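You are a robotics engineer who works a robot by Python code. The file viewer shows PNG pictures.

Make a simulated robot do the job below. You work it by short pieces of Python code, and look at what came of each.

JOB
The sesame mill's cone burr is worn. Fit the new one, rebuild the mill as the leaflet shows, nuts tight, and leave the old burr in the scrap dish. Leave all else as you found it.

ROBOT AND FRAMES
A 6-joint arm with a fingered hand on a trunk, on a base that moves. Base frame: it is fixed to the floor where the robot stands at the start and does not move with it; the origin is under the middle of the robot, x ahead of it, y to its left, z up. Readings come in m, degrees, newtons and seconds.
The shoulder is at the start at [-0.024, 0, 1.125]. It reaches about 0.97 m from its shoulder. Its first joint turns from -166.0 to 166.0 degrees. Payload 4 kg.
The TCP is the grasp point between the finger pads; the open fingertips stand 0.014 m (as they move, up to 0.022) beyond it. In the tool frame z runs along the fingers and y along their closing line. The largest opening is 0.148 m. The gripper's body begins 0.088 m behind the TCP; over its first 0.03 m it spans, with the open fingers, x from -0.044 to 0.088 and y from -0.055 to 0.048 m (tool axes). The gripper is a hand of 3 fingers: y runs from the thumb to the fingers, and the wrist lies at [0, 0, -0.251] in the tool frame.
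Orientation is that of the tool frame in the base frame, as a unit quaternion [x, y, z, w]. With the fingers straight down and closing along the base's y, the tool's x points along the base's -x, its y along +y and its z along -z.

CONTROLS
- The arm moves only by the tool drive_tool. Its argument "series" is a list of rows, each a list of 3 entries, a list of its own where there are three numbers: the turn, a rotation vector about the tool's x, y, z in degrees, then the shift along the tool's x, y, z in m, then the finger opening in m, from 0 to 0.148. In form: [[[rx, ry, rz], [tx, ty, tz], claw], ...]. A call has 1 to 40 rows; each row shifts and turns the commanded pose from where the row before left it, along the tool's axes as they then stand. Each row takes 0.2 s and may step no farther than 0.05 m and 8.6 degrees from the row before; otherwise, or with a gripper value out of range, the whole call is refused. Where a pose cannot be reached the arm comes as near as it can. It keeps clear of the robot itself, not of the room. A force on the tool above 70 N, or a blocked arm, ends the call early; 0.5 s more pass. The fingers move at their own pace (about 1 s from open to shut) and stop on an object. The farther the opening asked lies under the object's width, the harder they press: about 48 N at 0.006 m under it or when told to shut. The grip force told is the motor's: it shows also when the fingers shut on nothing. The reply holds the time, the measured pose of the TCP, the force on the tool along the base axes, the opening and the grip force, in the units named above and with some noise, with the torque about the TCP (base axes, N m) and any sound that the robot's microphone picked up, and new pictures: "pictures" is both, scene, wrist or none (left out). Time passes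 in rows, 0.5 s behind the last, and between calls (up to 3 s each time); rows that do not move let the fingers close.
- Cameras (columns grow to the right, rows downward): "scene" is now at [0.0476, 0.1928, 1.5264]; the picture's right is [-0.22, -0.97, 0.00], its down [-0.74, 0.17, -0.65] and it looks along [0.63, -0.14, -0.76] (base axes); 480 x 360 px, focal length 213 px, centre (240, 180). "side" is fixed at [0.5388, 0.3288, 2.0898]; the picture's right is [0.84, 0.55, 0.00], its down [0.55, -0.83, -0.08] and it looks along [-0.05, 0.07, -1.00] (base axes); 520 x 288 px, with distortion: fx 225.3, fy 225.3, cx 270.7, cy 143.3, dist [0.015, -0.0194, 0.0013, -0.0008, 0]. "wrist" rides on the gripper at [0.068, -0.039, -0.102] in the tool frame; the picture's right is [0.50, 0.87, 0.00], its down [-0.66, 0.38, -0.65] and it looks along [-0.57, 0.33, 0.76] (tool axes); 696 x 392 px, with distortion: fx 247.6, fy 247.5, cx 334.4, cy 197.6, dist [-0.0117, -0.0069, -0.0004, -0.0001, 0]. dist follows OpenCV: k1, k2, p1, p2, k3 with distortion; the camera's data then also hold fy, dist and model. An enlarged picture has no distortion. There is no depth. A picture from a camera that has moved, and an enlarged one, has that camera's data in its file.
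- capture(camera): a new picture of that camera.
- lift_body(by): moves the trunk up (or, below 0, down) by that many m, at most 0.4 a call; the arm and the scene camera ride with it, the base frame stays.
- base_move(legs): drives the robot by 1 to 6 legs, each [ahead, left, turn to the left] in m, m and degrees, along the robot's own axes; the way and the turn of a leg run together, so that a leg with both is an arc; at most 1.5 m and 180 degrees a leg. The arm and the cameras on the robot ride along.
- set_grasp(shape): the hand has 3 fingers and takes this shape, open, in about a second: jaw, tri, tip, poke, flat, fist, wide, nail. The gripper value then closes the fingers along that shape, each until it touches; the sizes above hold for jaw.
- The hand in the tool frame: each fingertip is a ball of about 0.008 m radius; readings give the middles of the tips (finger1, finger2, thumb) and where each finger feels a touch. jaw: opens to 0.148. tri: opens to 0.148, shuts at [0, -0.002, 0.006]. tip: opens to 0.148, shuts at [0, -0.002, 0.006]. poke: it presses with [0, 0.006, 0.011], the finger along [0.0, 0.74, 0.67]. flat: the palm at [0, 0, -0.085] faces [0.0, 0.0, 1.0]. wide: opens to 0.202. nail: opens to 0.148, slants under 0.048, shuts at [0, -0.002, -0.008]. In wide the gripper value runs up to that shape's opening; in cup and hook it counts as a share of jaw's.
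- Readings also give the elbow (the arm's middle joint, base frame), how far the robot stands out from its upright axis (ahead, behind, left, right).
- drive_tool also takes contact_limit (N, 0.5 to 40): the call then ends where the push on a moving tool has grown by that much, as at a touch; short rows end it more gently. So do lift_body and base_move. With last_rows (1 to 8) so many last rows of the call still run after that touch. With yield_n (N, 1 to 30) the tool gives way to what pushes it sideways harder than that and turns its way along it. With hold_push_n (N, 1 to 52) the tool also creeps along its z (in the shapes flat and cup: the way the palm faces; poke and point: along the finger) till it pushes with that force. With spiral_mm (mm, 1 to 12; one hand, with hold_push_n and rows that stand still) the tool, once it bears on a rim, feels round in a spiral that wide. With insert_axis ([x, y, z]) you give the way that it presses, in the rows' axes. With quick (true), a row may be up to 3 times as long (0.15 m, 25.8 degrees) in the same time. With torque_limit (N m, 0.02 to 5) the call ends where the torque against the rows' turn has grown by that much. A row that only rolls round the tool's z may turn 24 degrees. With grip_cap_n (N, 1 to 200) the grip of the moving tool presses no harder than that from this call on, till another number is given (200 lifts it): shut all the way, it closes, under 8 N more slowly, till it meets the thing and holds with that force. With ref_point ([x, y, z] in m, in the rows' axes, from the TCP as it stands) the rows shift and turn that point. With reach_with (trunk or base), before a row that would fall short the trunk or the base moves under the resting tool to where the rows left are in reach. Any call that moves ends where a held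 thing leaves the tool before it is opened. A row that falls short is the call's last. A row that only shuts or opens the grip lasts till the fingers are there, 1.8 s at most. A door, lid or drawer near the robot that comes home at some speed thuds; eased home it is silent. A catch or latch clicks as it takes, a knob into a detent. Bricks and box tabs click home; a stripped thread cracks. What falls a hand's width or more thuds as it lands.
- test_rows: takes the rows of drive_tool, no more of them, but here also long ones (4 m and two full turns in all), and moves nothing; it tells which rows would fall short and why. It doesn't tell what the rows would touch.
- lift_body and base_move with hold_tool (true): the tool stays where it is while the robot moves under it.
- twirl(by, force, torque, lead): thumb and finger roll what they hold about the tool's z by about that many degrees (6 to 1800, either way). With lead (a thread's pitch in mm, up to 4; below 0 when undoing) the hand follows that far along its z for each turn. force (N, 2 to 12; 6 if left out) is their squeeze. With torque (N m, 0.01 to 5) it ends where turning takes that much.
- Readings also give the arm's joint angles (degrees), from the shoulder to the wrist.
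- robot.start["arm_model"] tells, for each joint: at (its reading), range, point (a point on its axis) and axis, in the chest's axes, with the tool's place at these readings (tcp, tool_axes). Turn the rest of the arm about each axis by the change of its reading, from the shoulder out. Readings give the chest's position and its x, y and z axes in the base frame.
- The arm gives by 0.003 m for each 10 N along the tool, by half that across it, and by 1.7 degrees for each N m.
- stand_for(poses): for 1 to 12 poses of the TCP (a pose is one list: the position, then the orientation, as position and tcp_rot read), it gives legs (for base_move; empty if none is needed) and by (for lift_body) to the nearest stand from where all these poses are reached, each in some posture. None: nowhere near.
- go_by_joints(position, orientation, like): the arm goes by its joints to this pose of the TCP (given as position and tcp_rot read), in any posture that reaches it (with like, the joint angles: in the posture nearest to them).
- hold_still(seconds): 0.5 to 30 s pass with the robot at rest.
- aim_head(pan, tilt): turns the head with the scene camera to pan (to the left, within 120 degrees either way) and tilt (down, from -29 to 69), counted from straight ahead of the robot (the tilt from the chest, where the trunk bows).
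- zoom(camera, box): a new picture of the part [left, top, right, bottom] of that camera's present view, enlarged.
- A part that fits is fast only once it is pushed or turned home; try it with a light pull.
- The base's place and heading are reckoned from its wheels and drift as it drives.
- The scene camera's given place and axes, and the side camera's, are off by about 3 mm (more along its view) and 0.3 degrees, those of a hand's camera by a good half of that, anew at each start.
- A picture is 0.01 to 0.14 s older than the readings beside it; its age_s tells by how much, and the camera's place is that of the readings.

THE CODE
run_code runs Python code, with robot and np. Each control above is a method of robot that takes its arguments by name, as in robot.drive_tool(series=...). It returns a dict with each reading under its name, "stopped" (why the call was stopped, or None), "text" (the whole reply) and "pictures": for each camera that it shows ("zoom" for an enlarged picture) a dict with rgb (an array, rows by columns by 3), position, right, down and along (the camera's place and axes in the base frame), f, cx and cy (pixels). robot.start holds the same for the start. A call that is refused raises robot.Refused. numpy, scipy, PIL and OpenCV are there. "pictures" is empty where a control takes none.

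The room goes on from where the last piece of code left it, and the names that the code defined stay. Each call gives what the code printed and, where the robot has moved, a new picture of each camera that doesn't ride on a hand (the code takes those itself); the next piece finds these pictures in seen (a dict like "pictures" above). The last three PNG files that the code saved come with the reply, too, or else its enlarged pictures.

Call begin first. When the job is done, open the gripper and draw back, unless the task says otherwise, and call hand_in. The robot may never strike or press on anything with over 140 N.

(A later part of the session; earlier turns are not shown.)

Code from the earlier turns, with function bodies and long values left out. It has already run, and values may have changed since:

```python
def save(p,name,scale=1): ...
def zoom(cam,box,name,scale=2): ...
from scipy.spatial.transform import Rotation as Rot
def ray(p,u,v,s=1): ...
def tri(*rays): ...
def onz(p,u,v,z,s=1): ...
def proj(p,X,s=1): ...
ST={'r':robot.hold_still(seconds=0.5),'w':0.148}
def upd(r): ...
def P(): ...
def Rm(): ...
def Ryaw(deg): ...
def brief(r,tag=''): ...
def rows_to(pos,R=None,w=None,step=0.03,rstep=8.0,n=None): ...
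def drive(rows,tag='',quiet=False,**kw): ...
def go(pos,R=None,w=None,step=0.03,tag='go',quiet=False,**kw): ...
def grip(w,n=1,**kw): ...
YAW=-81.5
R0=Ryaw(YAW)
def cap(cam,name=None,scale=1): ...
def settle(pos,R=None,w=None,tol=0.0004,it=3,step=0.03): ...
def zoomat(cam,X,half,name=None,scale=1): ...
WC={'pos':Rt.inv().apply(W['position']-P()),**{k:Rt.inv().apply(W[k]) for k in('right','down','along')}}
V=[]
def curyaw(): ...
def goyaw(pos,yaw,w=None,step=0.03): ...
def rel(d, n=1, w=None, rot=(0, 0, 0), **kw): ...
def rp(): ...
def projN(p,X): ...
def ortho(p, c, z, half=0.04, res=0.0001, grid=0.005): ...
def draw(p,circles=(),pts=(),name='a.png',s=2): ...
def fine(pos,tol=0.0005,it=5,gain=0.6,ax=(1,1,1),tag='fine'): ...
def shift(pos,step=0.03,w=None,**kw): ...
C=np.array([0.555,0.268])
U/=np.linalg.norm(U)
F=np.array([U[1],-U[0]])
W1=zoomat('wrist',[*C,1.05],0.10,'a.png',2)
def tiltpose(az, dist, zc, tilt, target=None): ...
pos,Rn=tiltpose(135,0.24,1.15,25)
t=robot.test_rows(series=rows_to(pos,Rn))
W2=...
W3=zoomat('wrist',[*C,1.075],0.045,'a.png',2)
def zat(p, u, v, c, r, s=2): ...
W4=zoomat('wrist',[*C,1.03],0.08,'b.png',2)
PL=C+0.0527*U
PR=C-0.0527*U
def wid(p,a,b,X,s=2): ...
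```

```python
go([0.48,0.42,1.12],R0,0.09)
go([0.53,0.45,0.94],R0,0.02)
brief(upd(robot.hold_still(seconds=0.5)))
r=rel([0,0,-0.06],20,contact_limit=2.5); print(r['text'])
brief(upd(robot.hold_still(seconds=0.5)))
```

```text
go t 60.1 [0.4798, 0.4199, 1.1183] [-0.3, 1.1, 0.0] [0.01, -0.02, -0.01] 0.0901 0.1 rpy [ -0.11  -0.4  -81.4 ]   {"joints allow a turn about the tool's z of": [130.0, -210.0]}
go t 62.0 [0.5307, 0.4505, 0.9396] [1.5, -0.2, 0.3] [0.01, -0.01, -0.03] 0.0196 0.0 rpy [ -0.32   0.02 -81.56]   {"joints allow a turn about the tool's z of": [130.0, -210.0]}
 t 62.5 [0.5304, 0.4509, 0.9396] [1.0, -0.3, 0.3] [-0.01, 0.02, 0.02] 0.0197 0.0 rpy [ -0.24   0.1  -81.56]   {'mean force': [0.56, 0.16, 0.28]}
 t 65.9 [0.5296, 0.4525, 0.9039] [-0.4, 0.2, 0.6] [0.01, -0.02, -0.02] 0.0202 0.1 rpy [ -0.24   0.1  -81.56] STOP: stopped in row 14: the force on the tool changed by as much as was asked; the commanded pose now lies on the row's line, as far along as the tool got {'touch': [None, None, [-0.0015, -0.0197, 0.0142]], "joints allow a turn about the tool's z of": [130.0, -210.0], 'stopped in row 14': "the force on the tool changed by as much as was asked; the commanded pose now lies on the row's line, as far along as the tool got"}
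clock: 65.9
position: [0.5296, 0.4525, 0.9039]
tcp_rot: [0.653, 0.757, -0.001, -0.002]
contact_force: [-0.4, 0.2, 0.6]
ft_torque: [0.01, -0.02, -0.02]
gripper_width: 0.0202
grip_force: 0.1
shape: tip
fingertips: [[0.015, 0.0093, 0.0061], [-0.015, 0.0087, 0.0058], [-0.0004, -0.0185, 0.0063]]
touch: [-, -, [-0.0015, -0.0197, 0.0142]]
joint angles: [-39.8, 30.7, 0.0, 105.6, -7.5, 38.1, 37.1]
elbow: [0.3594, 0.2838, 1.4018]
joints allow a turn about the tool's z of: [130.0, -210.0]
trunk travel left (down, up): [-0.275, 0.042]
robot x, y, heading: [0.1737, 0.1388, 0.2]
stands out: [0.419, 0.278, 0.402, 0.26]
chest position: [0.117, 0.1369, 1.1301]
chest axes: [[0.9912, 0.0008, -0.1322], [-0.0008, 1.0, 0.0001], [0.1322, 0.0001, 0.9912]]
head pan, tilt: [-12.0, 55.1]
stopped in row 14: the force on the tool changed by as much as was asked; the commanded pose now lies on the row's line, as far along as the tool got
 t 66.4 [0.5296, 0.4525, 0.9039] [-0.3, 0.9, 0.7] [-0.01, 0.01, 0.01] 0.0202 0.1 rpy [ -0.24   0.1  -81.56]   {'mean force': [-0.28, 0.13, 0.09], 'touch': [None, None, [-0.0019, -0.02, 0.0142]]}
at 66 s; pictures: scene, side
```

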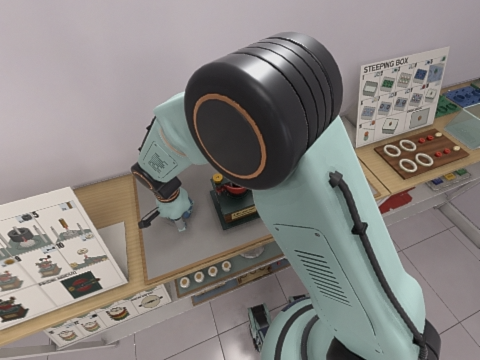

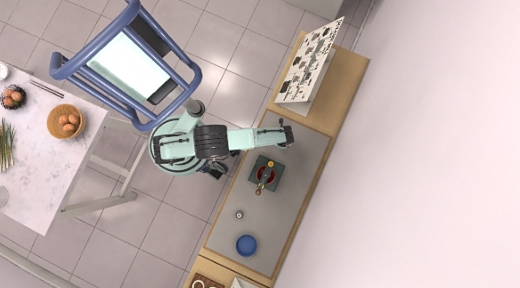

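```python
ZT=0.8897
def brief(r,tag=''):
    e=(Rot.from_quat(r['tcp_rot'])*Rot.from_quat([0,1,0,0]).inv()).as_euler('xyz',degrees=True)
    known={'stopped','clock','position','tcp_rot','contact_force','ft_torque','gripper_width','grip_force','shape','fingertips','joint angles','elbow','trunk travel left (down, up)','robot x, y, heading','stands out','chest position','chest axes','head pan, tilt','text','pictures',"joints allow a turn about the tool's z of"}
    print(tag,'t',r['clock'],r['position'],'F',r['contact_force'],'T',r['ft_torque'],'w',r['gripper_width'],'g',r['grip_force'],'rpy',e.round(2),('STOP: '+r['stopped'][:110]) if r['stopped'] else '',{k:v for k,v in r.items() if k not in known and not k.startswith('stopped')} or '')
rel([0,0,0.03],2,quiet=True)
shift([0.53,0.45,1.15],quiet=True)
shift([*C,1.135],w=0.006,quiet=True)
fine([*C,1.128])
r=rel([0,0,-0.02],14,contact_limit=2.5)
print('top',P()[2]-0.0142, r['fingertips'])
rel([0,0,0.012],1)
grip(0.046)
fine([*C,1.125])
zoomat('wrist',[*C,1.10],0.04,'a.png',2)
```

```text
fine t 73.6 [0.5543, 0.2678, 1.1293] F [-0.1, 0.3, 0.0] T [0.02, -0.01, -0.01] w 0.0054 g 0.1 rpy [ -0.15   0.17 -81.65]  
 t 76.2 [0.5546, 0.2678, 1.117] F [0.2, 0.0, 0.3] T [-0.03, -0.02, 0.0] w 0.0066 g 0.1 rpy [ -0.15   0.17 -81.65] STOP: stopped in row 11: the force on the tool changed by as much as was asked; the commanded pose now lies on the r {'touch': [None, [-0.0078, 0.0043, 0.0155], None]}
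top 1.1028 [[0.0098, 0.0056, 0.006], [-0.0088, 0.0062, 0.0058], [0.0009, -0.0112, 0.0061]]
 t 76.8 [0.5523, 0.2667, 1.1296] F [0.3, -0.7, 0.6] T [-0.01, -0.01, -0.01] w 0.0066 g 0.1 rpy [ -0.15   0.17 -81.65]  
grip t 77.6 [0.5526, 0.2668, 1.1296] F [0.3, -0.2, 0.0] T [0.01, 0.0, 0.02] w 0.0459 g 0.0 rpy [ -0.15   0.17 -81.65]  {'mean force': [0.14, 0.17, -0.25]}
fine t 79.8 [0.5553, 0.2679, 1.1242] F [-0.6, 0.7, 0.4] T [0.05, 0.02, -0.03] w 0.046 g 0.0 rpy [ -0.15   0.17 -81.65]
at 80 s; pictures: scene, side, a.png
```

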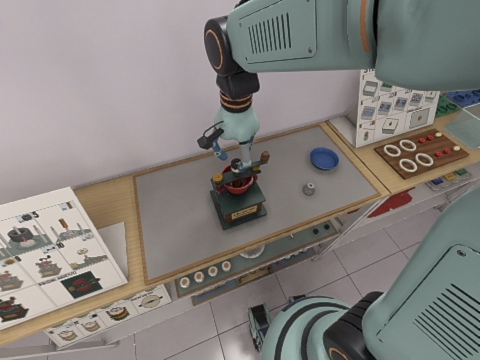

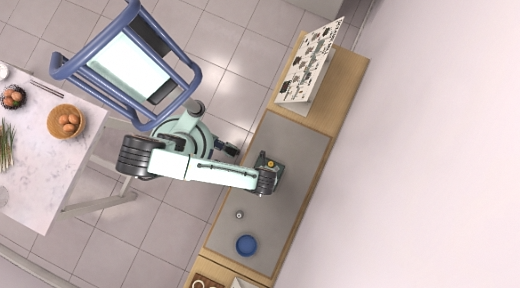

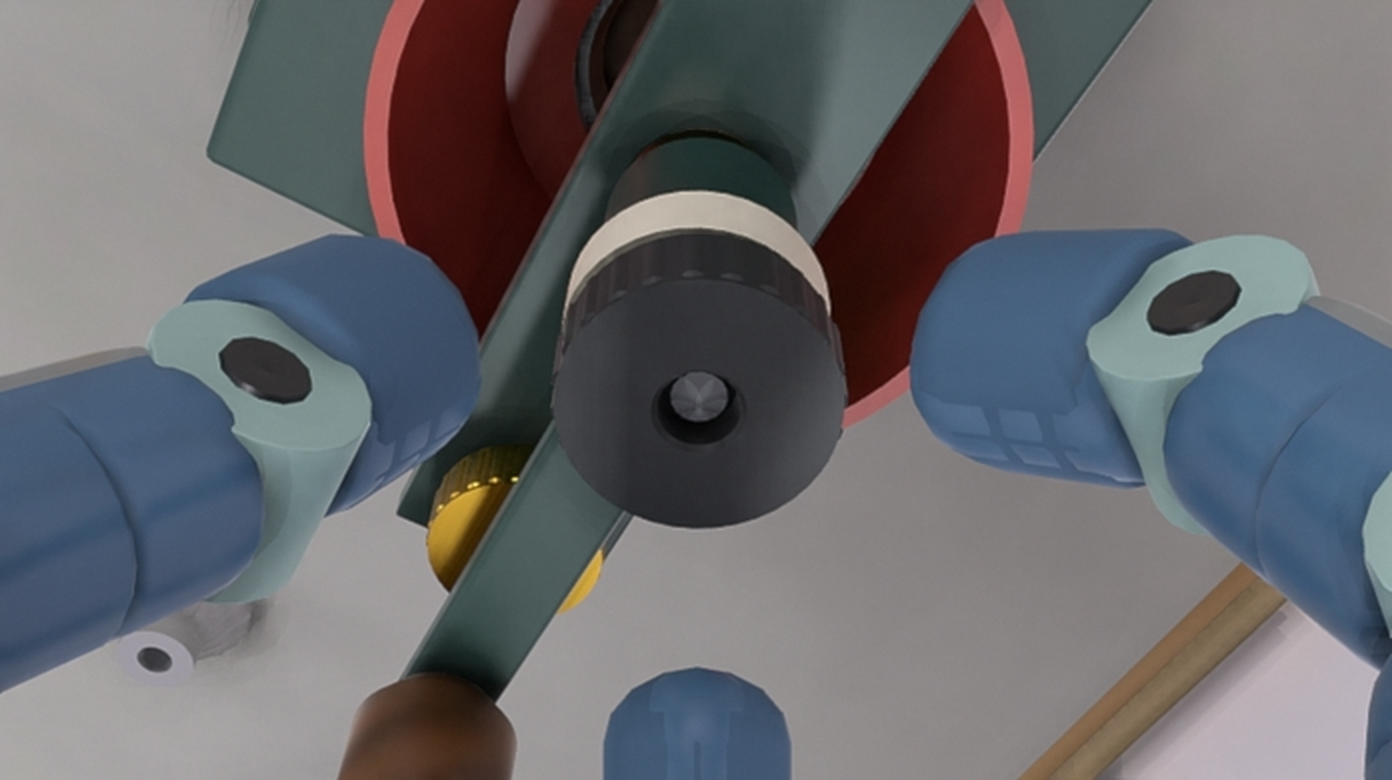

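```python
def tipcentre(r=None):
    r=r or ST['r']; T=np.array(r['fingertips'])
    A=2*(T[1:,:2]-T[0,:2]); b=(T[1:,:2]**2).sum(1)-(T[0,:2]**2).sum()
    c=np.linalg.solve(A,b); rad=np.linalg.norm(T[0,:2]-c)
    ct=np.array([*c,T[:,2].mean()])
    return ct,rad,np.array(r['position'])+Rot.from_quat(r['tcp_rot']).apply(ct)
shift([*C,1.104],step=0.01,contact_limit=4)
fine([*C,1.104])
r=grip(0.0,grip_cap_n=6); print(r['fingertips'],tipcentre())
r=upd(robot.hold_still(seconds=1)); brief(r); print(r['fingertips'],tipcentre())
G_black=zoomat('wrist',[*C,1.10],0.04,'a.png',2)
```

```text
t 81.1 [0.5546, 0.2675, 1.1031] F [-0.2, 0.3, 0.5] T [-0.02, 0.0, 0.01] w 0.046 g 0.1 rpy [ -0.15   0.17 -81.65]  
fine t 82.8 [0.5552, 0.2678, 1.1038] F [0.0, 0.0, -0.5] T [-0.01, 0.0, 0.02] w 0.046 g 0.1 rpy [ -0.15   0.17 -81.65]  
grip t 84.3 [0.555, 0.2677, 1.1035] F [0.5, -0.9, 0.1] T [0.0, 0.0, 0.01] w 0.0261 g 4.0 rpy [ -0.15   0.17 -81.65]  {'mean force': [-0.23, -0.23, 0.07], 'touch': [[0.0119, 0.0087, 0.0056], [-0.0124, 0.0078, 0.0063], [0.0007, -0.0137, 0.0055]]}
[[0.018, 0.0099, 0.0059], [-0.0185, 0.0099, 0.0058], [-0.0001, -0.0202, 0.0068]] (array([-0.0002,  0.0004,  0.0062]), np.float64(0.02058277249447563), array([0.5554, 0.2675, 1.0973]))
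 t 85.3 [0.5549, 0.2677, 1.1035] F [-1.4, -1.1, 0.3] T [0.01, 0.03, -0.01] w 0.0262 g 4.5 rpy [ -0.15   0.17 -81.65]  {'mean force': [-0.46, -0.2, -0.12], 'touch': [[0.012, 0.009, 0.0053], [-0.0116, 0.0079, 0.006], [0.0005, -0.0133, 0.0063]]}
[[0.0181, 0.0099, 0.0049], [-0.0185, 0.0099, 0.0058], [-0.0001, -0.0202, 0.0068]] (array([-0.0002,  0.0004,  0.0058]), np.float64(0.020613033264081565), array([0.5553, 0.2676, 1.0977]))
at 85 s; pictures: scene, side, a.png
```

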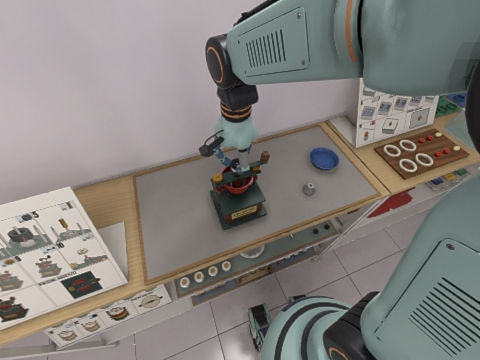

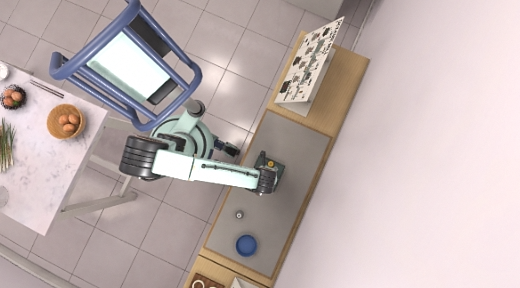

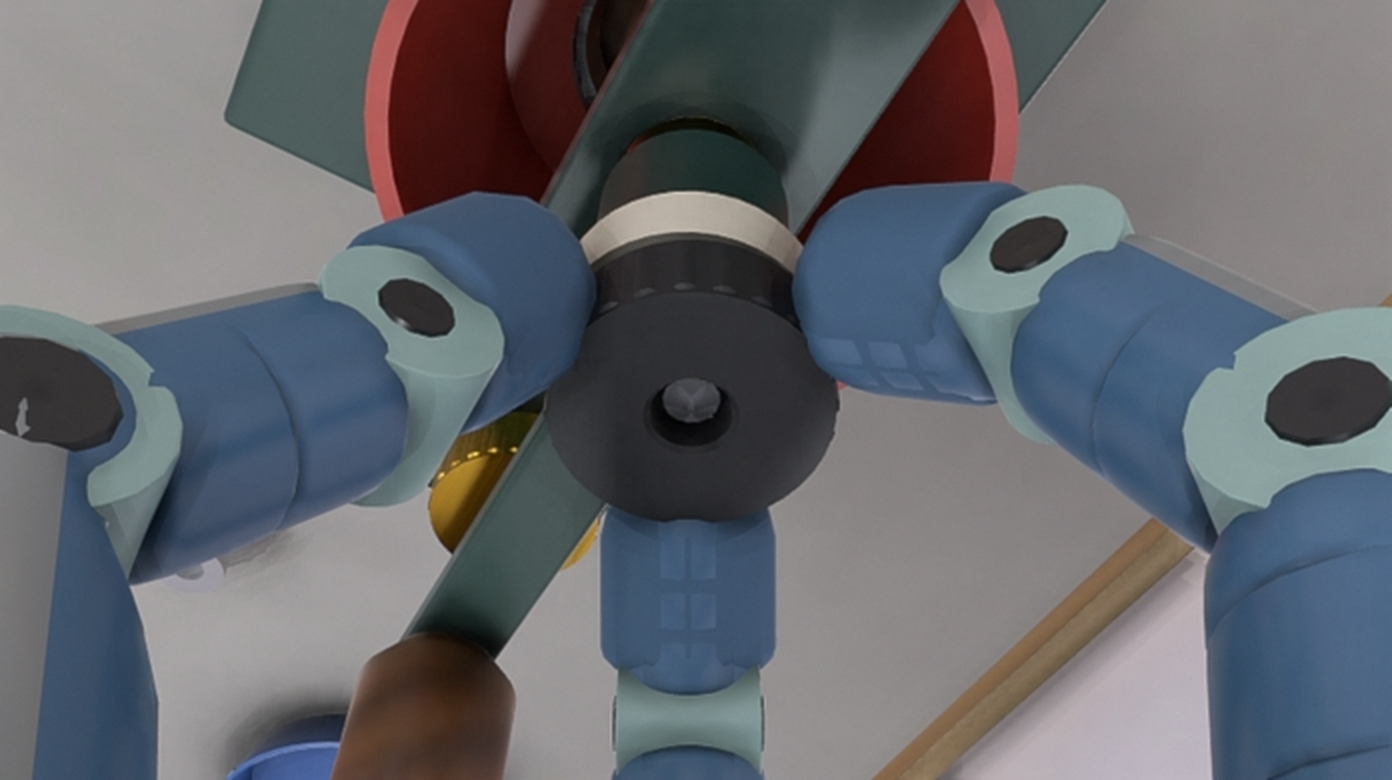

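```python
C=np.array([0.5553,0.2677]); PL=C+0.0527*U; PR=C-0.0527*U
grip(0.0,grip_cap_n=25)
for i in range(10):
    r=drive([[[0,0,-2.5],[0,0,0],0.0]],'turn')
print(r['fingertips'])
zoomat('wrist',[*C,1.10],0.04,'a.png',2)
```

```text
grip t 86.0 [0.5538, 0.2683, 1.1028] F [-2.0, 0.4, 0.4] T [0.01, 0.04, -0.01] w 0.0257 g 22.9 rpy [ -0.31   0.19 -81.65]  {'mean force': [-1.19, -0.45, -0.1], 'touch': [[0.0126, 0.0081, 0.0036], [-0.0132, 0.0079, 0.005], [0.0003, -0.0145, 0.0048]]}
turn t 86.8 [0.5536, 0.2686, 1.1029] F [-2.4, -1.6, 0.4] T [-0.02, 0.06, -0.03] w 0.0252 g 25.6 rpy [  0.07  -0.09 -79.13]  {'touch': [[0.0122, 0.009, 0.0051], [-0.0122, 0.0069, 0.004], [-0.0011, -0.0144, 0.0049]]}
turn t 87.3 [0.5534, 0.2688, 1.1028] F [-2.3, -0.3, -0.2] T [-0.04, 0.01, -0.08] w 0.0251 g 24.7 rpy [  0.27   0.21 -76.51]  {'touch': [[0.0116, 0.009, 0.0043], [-0.0137, 0.007, 0.0049], [-0.0002, -0.0138, 0.0059]]}
turn t 88.0 [0.5533, 0.2687, 1.1025] F [-2.2, 0.5, -0.1] T [-0.01, 0.05, -0.17] w 0.025 g 25.5 rpy [  0.18   0.14 -74.31]  {'touch': [[0.0104, 0.0087, 0.0048], [-0.0136, 0.0067, 0.0049], [-0.0016, -0.0143, 0.0052]]}
turn t 88.5 [0.5533, 0.2674, 1.1018] F [-1.3, 0.3, 0.0] T [0.01, 0.0, -0.25] w 0.025 g 25.1 rpy [  0.03   0.16 -72.18]  {'touch': [[0.0111, 0.0093, 0.0055], [-0.0134, 0.0069, 0.0052], [-0.0004, -0.0129, 0.0054]]}
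turn t 89.4 [0.5531, 0.2671, 1.1019] F [-2.8, 0.8, 0.1] T [0.01, 0.0, -0.3] w 0.025 g 25.1 rpy [  0.03   0.16 -69.64]  {'touch': [[0.0117, 0.0087, 0.0048], [-0.0137, 0.0067, 0.0054], [-0.0015, -0.0119, 0.0046]]}
turn t 89.9 [0.5533, 0.2669, 1.102] F [-2.7, -2.4, 0.9] T [0.01, 0.01, -0.3] w 0.0249 g 24.9 rpy [ -0.13   0.19 -67.25]  {'touch': [[0.0122, 0.0085, 0.0041], [-0.0139, 0.0085, 0.0049], [-0.0007, -0.0127, 0.005]]}
turn t 90.4 [0.5536, 0.2677, 1.102] F [-3.3, -2.4, 0.3] T [-0.02, 0.03, -0.27] w 0.0248 g 24.3 rpy [  0.07   0.32 -64.84]  {'touch': [[0.0135, 0.0082, 0.0045], [-0.0128, 0.0082, 0.0051], [-0.0012, -0.0123, 0.0052]]}
turn t 91.1 [0.5542, 0.2642, 1.1027] F [-0.3, -11.2, -0.1] T [-0.04, 0.02, -0.01] w 0.0241 g 25.2 rpy [ -0.02   0.26 -61.85]  {'touch': [[0.0181, 0.0, 0.0039], [-0.0066, 0.0135, 0.0046], [0.0018, -0.0116, 0.0039]]}
turn t 91.8 [0.554, 0.2665, 1.1038] F [-3.1, -2.5, 0.5] T [-0.03, -0.02, 0.05] w 0.0245 g 24.8 rpy [  0.24   0.27 -58.82]  {'touch': [[0.0143, 0.0041, 0.0053], [-0.0116, 0.0096, 0.0056], [0.0001, -0.0115, 0.0054]]}
turn t 92.4 [0.5535, 0.2687, 1.1041] F [-4.0, -0.9, -0.1] T [-0.03, -0.03, 0.15] w 0.0246 g 24.6 rpy [  0.25   0.26 -56.62]  {'touch': [[0.0134, 0.0062, 0.0048], [-0.0146, 0.009, 0.0054], [-0.0001, -0.0116, 0.0052]]}
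[[0.0169, 0.0082, 0.0052], [-0.0175, 0.0093, 0.006], [-0.0004, -0.0176, 0.0052]]
at 92 s; pictures: scene, side, a.png
```

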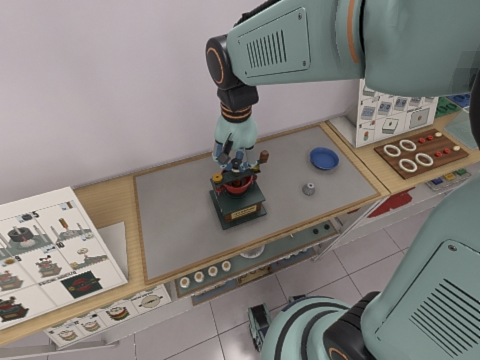

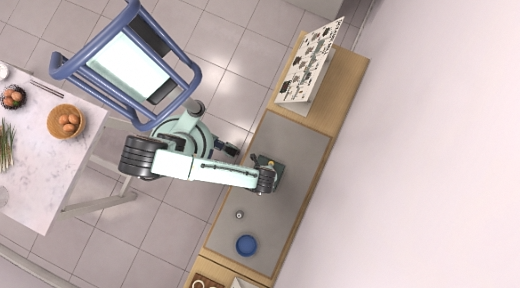

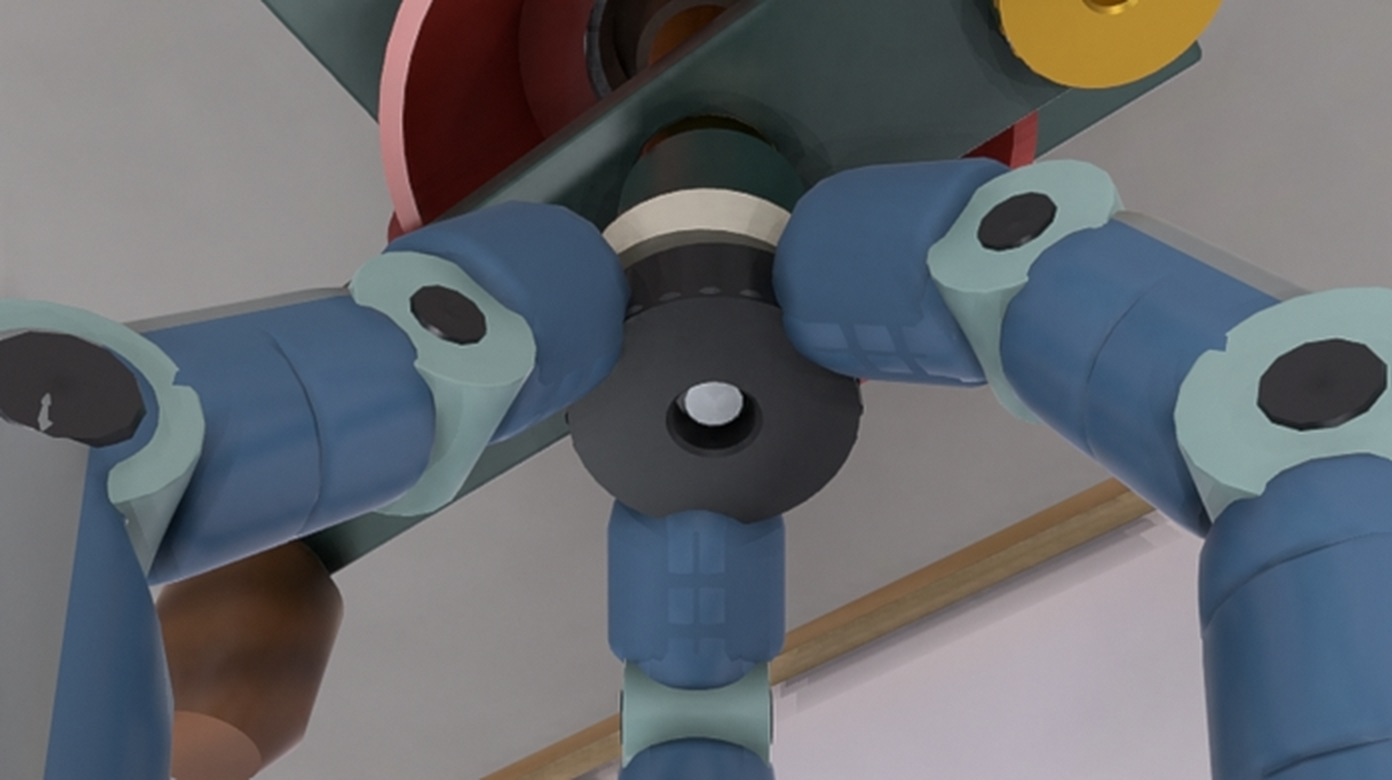

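```python
grip(0.04,grip_cap_n=8)
go([*C,1.104],R0,quiet=True)
fine([*C,1.104])
A0=zoomat('wrist',[*C,1.10],0.04,'a.png',2)
r=upd(robot.twirl(by=-360,force=6,lead=-1.5)); print(r['text']); ST['w']=r['gripper_width']
A1=zoomat('wrist',[*C,1.10],0.04,'b.png',2)
```

```text
grip t 94.5 [0.5544, 0.268, 1.1003] F [-0.1, -0.4, -0.4] T [-0.03, 0.02, 0.02] w 0.0398 g 0.1 rpy [  0.25   0.26 -56.62]  {'mean force': [-1.1, 0.22, -0.13]}
fine t 98.0 [0.556, 0.2677, 1.1038] F [0.4, -1.4, -0.4] T [-0.01, 0.0, 0.01] w 0.0398 g 0.1 rpy [ -0.19  -0.31 -81.65]  
clock: 132.2
position: [0.5561, 0.2684, 1.1051]
tcp_rot: [0.651, 0.759, -0.002, 0.004]
contact_force: [-0.5, -0.1, 0.3]
mean force: [0.13, -0.02, -0.23]
ft_torque: [-0.02, -0.01, 0.01]
gripper_width: 0.0343
grip_force: 0.1
shape: tip
fingertips: [[0.0223, 0.0127, 0.0061], [-0.0221, 0.0125, 0.006], [0.0, -0.0249, 0.0058]]
joint angles: [-19.6, 3.5, 0.0, 107.6, -3.4, 61.8, 12.5]
elbow: [0.2514, 0.16, 1.4846]
trunk travel left (down, up): [-0.275, 0.042]
robot x, y, heading: [0.1737, 0.1388, 0.2]
stands out: [0.437, 0.278, 0.347, 0.26]
chest position: [0.1171, 0.1368, 1.13]
chest axes: [[0.9912, 0.0008, -0.1322], [-0.0008, 1.0, 0.0], [0.1322, 0.0001, 0.9912]]
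head pan, tilt: [-12.0, 55.1]
fingers rolled: -360.0
strokes: 4
at 132 s; pictures: scene, side, a.png, b.png
```

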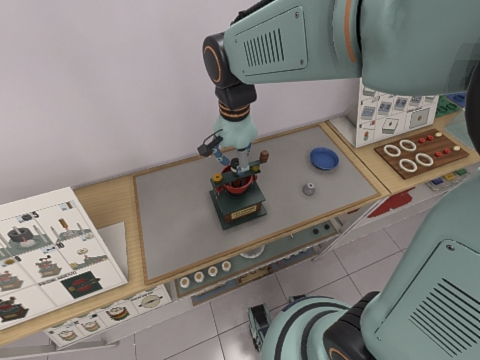

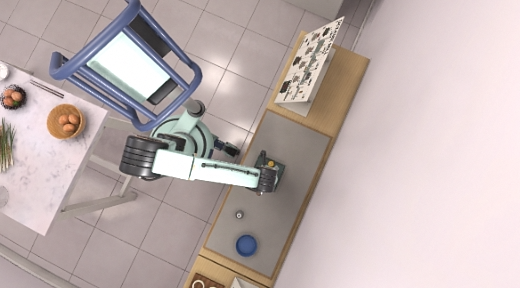

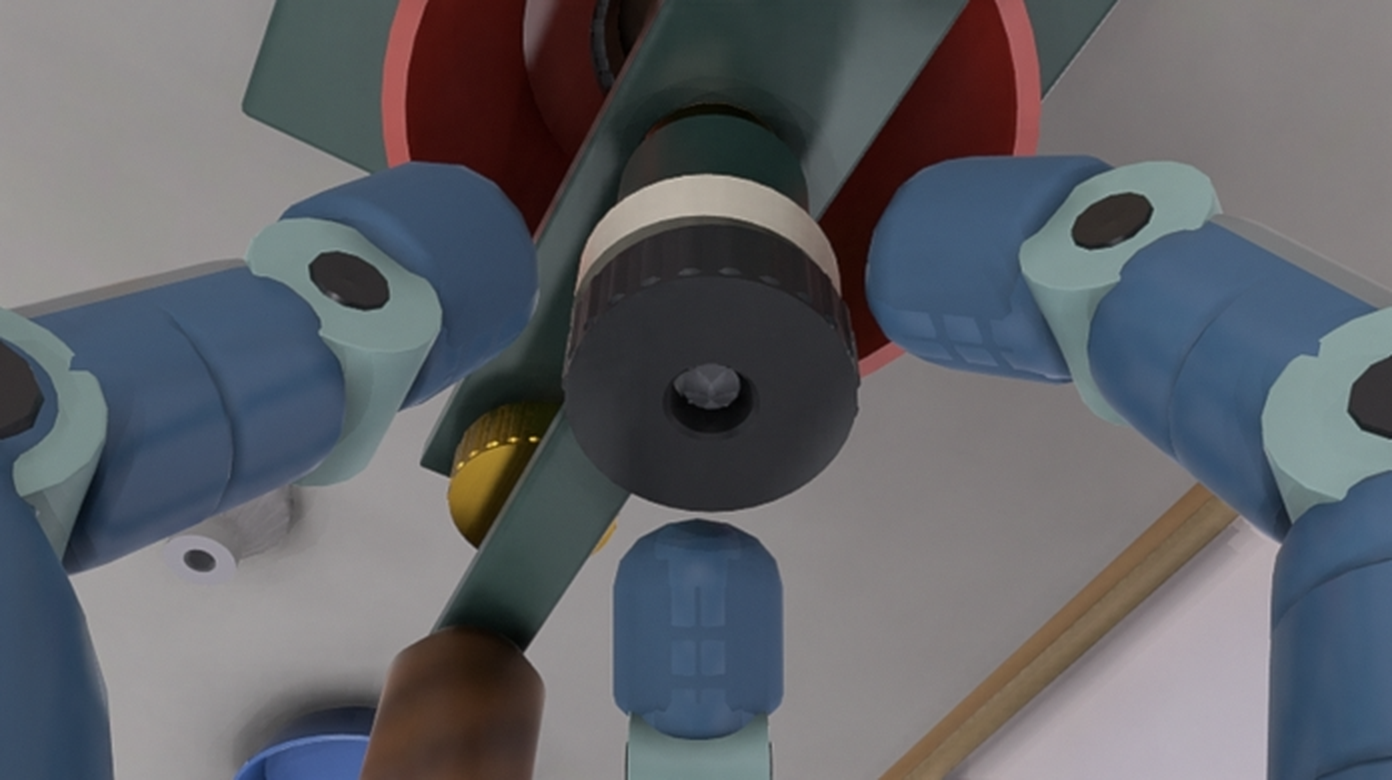

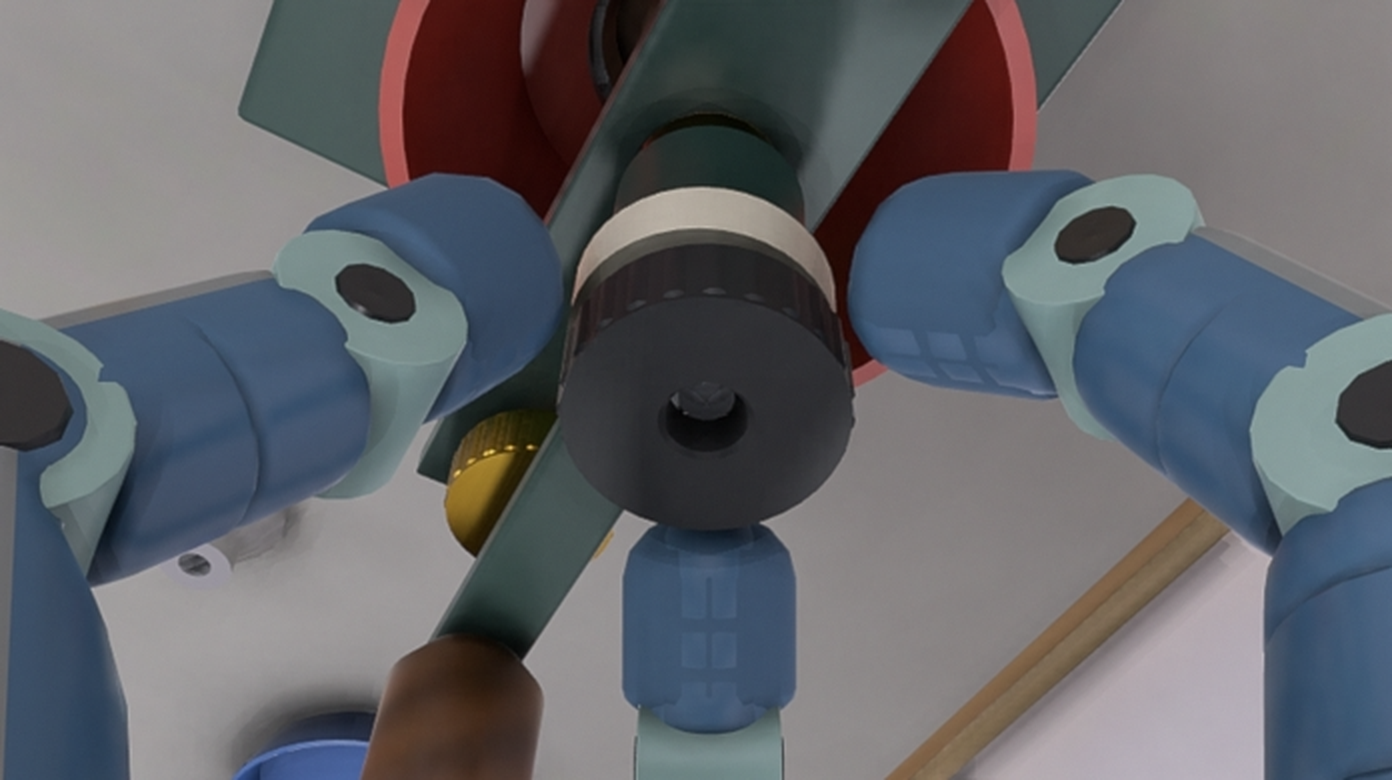

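```python
import time
t0=time.time()
def twirl(**kw):
    r=upd(robot.twirl(**kw)); ST['w']=r['gripper_width']; brief(r,'twirl'); 
    if r['stopped']: print(r['stopped'])
    return r
twirl(by=-1080,force=6,lead=-1.25)
A2=zoomat('wrist',[*C,1.10],0.04,'b.png',2)
print(time.time()-t0)
print(zat(G_black,691,411,C,0),zat(A0,711,398,C,0),zat(A1,706,414,C,0))
```

```text
twirl t 194.9 [0.5555, 0.2704, 1.1084] F [0.6, -0.6, 0.6] T [-0.03, -0.02, 0.0] w 0.0358 g 0.0 rpy [-0.1   0.23 78.97]  {'mean force': [0.03, -0.16, -0.36], 'fingers rolled': -880.0, 'strokes': 6}
90.4920403957367
1.1019535428276281 1.102712621863178 1.1029551965480535
at 195 s; pictures: scene, side, b.png
```

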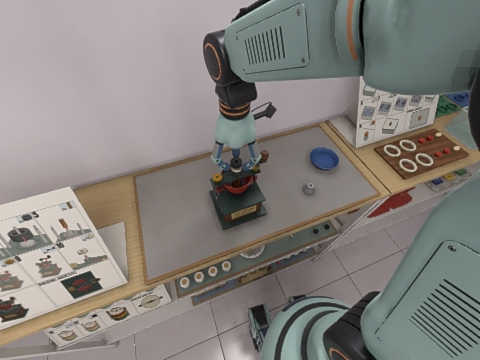

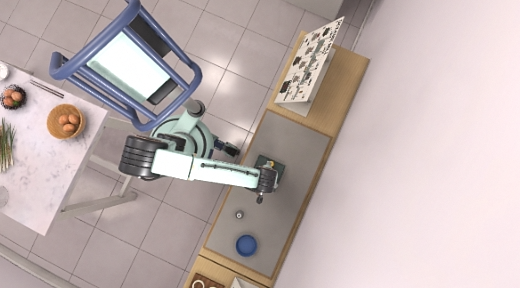

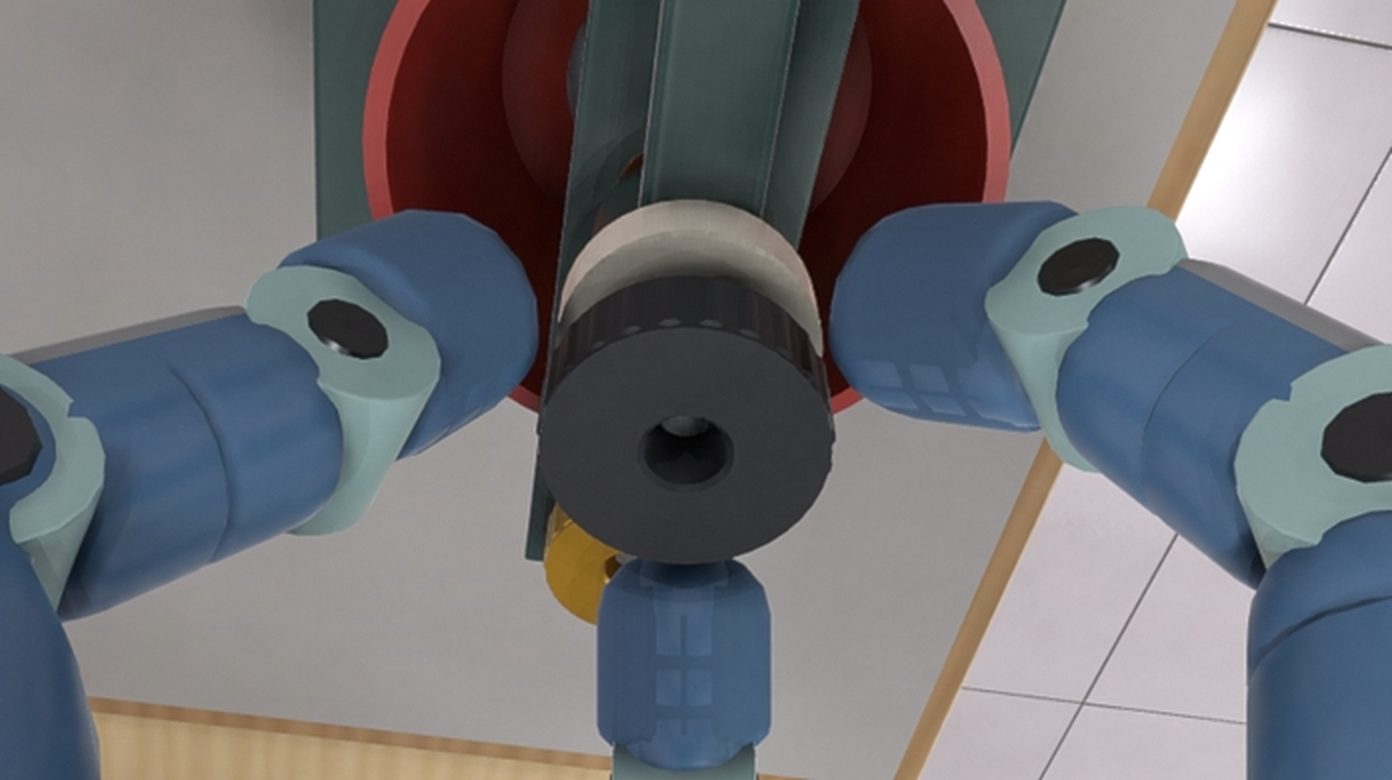

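```python
print(ST['r']['text'])
print('top',zat(A2,686,451,C,0),'white bot',zat(A2,692,199,C,.0147),'white top',zat(A2,692,231,C,.0147))
print('G top',zat(G_black,691,411,C,0),'white bot',zat(G_black,692,192,C,.0147))
print('A1 top',zat(A1,706,414,C,0),'white bot',zat(A1,708,187,C,.0147))
print('A0 top',zat(A0,711,398,C,0),'white bot',zat(A0,712,175,C,.0147))
```

```text
clock: 194.9
position: [0.5555, 0.2704, 1.1084]
tcp_rot: [-0.636, 0.772, -0.002, -0.001]
contact_force: [0.6, -0.6, 0.6]
mean force: [0.03, -0.16, -0.36]
ft_torque: [-0.03, -0.02, 0.0]
gripper_width: 0.0358
grip_force: 0.0
shape: tip
fingertips: [[0.0223, 0.0127, 0.0061], [-0.0219, 0.0116, 0.0058], [-0.0004, -0.0265, 0.0059]]
joint angles: [-19.5, 3.3, 0.0, 107.3, -3.1, 62.3, -148.3]
elbow: [0.2527, 0.1569, 1.4837]
trunk travel left (down, up): [-0.275, 0.042]
robot x, y, heading: [0.1737, 0.1388, 0.2]
stands out: [0.452, 0.278, 0.347, 0.26]
chest position: [0.1171, 0.1368, 1.13]
chest axes: [[0.9912, 0.0008, -0.1322], [-0.0008, 1.0, 0.0], [0.1322, 0.0001, 0.9912]]
head pan, tilt: [-12.0, 55.1]
fingers rolled: -880.0
strokes: 6
top 1.1094252599439358 white bot 1.0847119776890608 white top 1.0918864813444953
G top 1.1019535428276281 white bot 1.0831362638700737
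A1 top 1.1029551965480535 white bot 1.0828659404574792
A0 top 1.102712621863178 white bot 1.0833558600958801
at 195 s; pictures: none, as the robot has not moved
```

```python
grip(0.042,quiet=True)
goyaw([*C,1.109],YAW); fine([*C,1.109])
A3=zoomat('wrist',[*C,1.10],0.04,'a.png',2)
r=twirl(by=-1440,force=6,lead=-1.5)
A4=zoomat('wrist',[*C,1.10],0.04,'b.png',2)
```

```text
fine t 202.8 [0.5557, 0.2665, 1.1111] F [0.9, 0.4, 0.2] T [0.0, 0.04, 0.0] w 0.0421 g 0.1 rpy [  0.15  -0.17 -81.08]  
twirl t 224.9 [0.5562, 0.2695, 1.116] F [0.4, 0.1, 0.1] T [-0.02, -0.01, -0.02] w 0.0233 g 4.4 rpy [-0.16 -0.02 78.88] STOP: it has come off its thread and is still held {'touch': [[0.0141, 0.0067, 0.0062], [-0.0114, 0.0068, 0.0059], [0.0013, -0.0144, 0.0061]], 'fingers rolled': -340.0, 'strokes': 3}
it has come off its thread and is still held
at 225 s; pictures: scene, side, a.png, b.png
```

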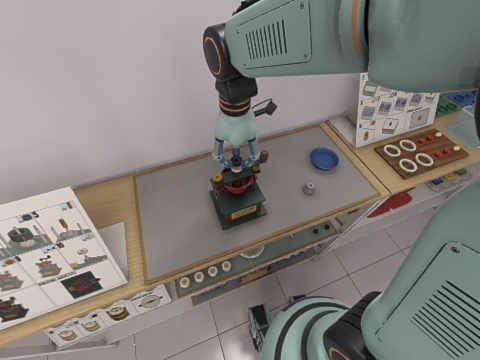

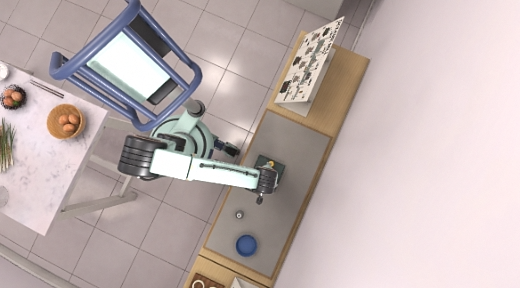

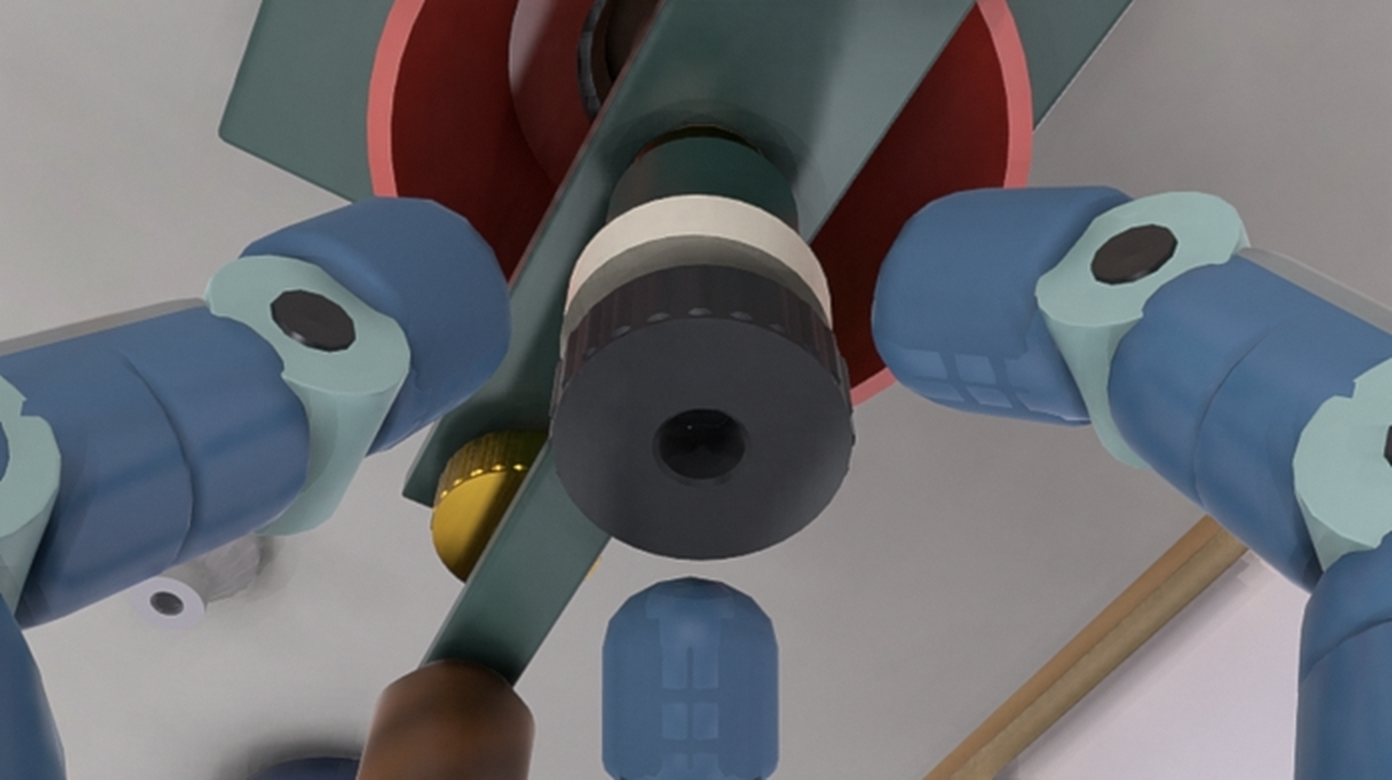

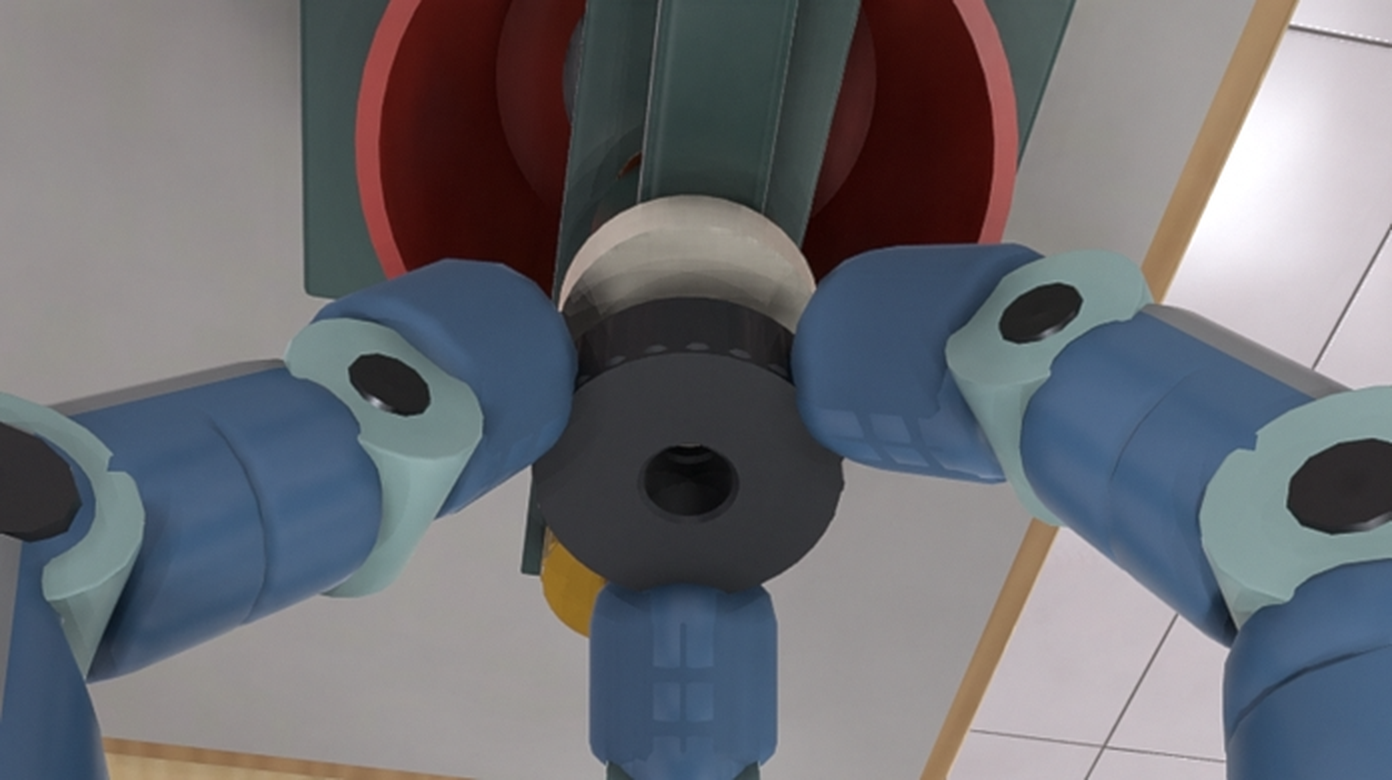

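```python
def M(f,u): return C+f*F+u*U
ST['w']=0.0
rel([0,0,0.032],4,w=0.0,grip_cap_n=8)
H=zoomat('wrist',P(),0.04,'a.png',2)
S_black=M(-0.08,0.16)
goyaw([*C,1.16],YAW)
shift([*S_black,1.16],quiet=True)
shift([*S_black,0.93],quiet=True)
fine([*S_black,0.918])
H=zoomat('wrist',P(),0.04,'b.png',2)
r=rel([0,0,-0.018],18,contact_limit=2.5)
```

```text
t 226.0 [0.5564, 0.2689, 1.1476] F [-0.4, -0.4, -0.8] T [-0.01, -0.01, -0.01] w 0.0244 g 5.8 rpy [-0.32 -0.03 78.88]  {'touch': [[0.014, 0.0067, 0.0061], [-0.012, 0.0072, 0.006], [0.0012, -0.0136, 0.0063]]}
fine t 237.9 [0.4516, 0.4144, 0.9183] F [-0.2, -0.6, 0.3] T [0.0, -0.01, 0.0] w 0.0243 g 5.7 rpy [ -0.07   0.09 -81.08]  {'touch': [[0.0137, 0.0071, 0.006], [-0.0126, 0.0063, 0.0059], [0.0015, -0.0152, 0.0057]]}
 t 241.6 [0.4528, 0.4135, 0.9037] F [0.1, 0.3, 1.0] T [-0.03, -0.01, 0.01] w 0.0242 g 7.1 rpy [ -0.07   0.09 -81.08] STOP: stopped in row 16: the force on the tool changed by as much as was asked; the commanded pose now lies on the r {'touch': [[0.0139, 0.007, 0.0058], [-0.0115, 0.0071, 0.0058], [0.0022, -0.0141, 0.0064]]}
at 242 s; pictures: scene, side, a.png, b.png
```

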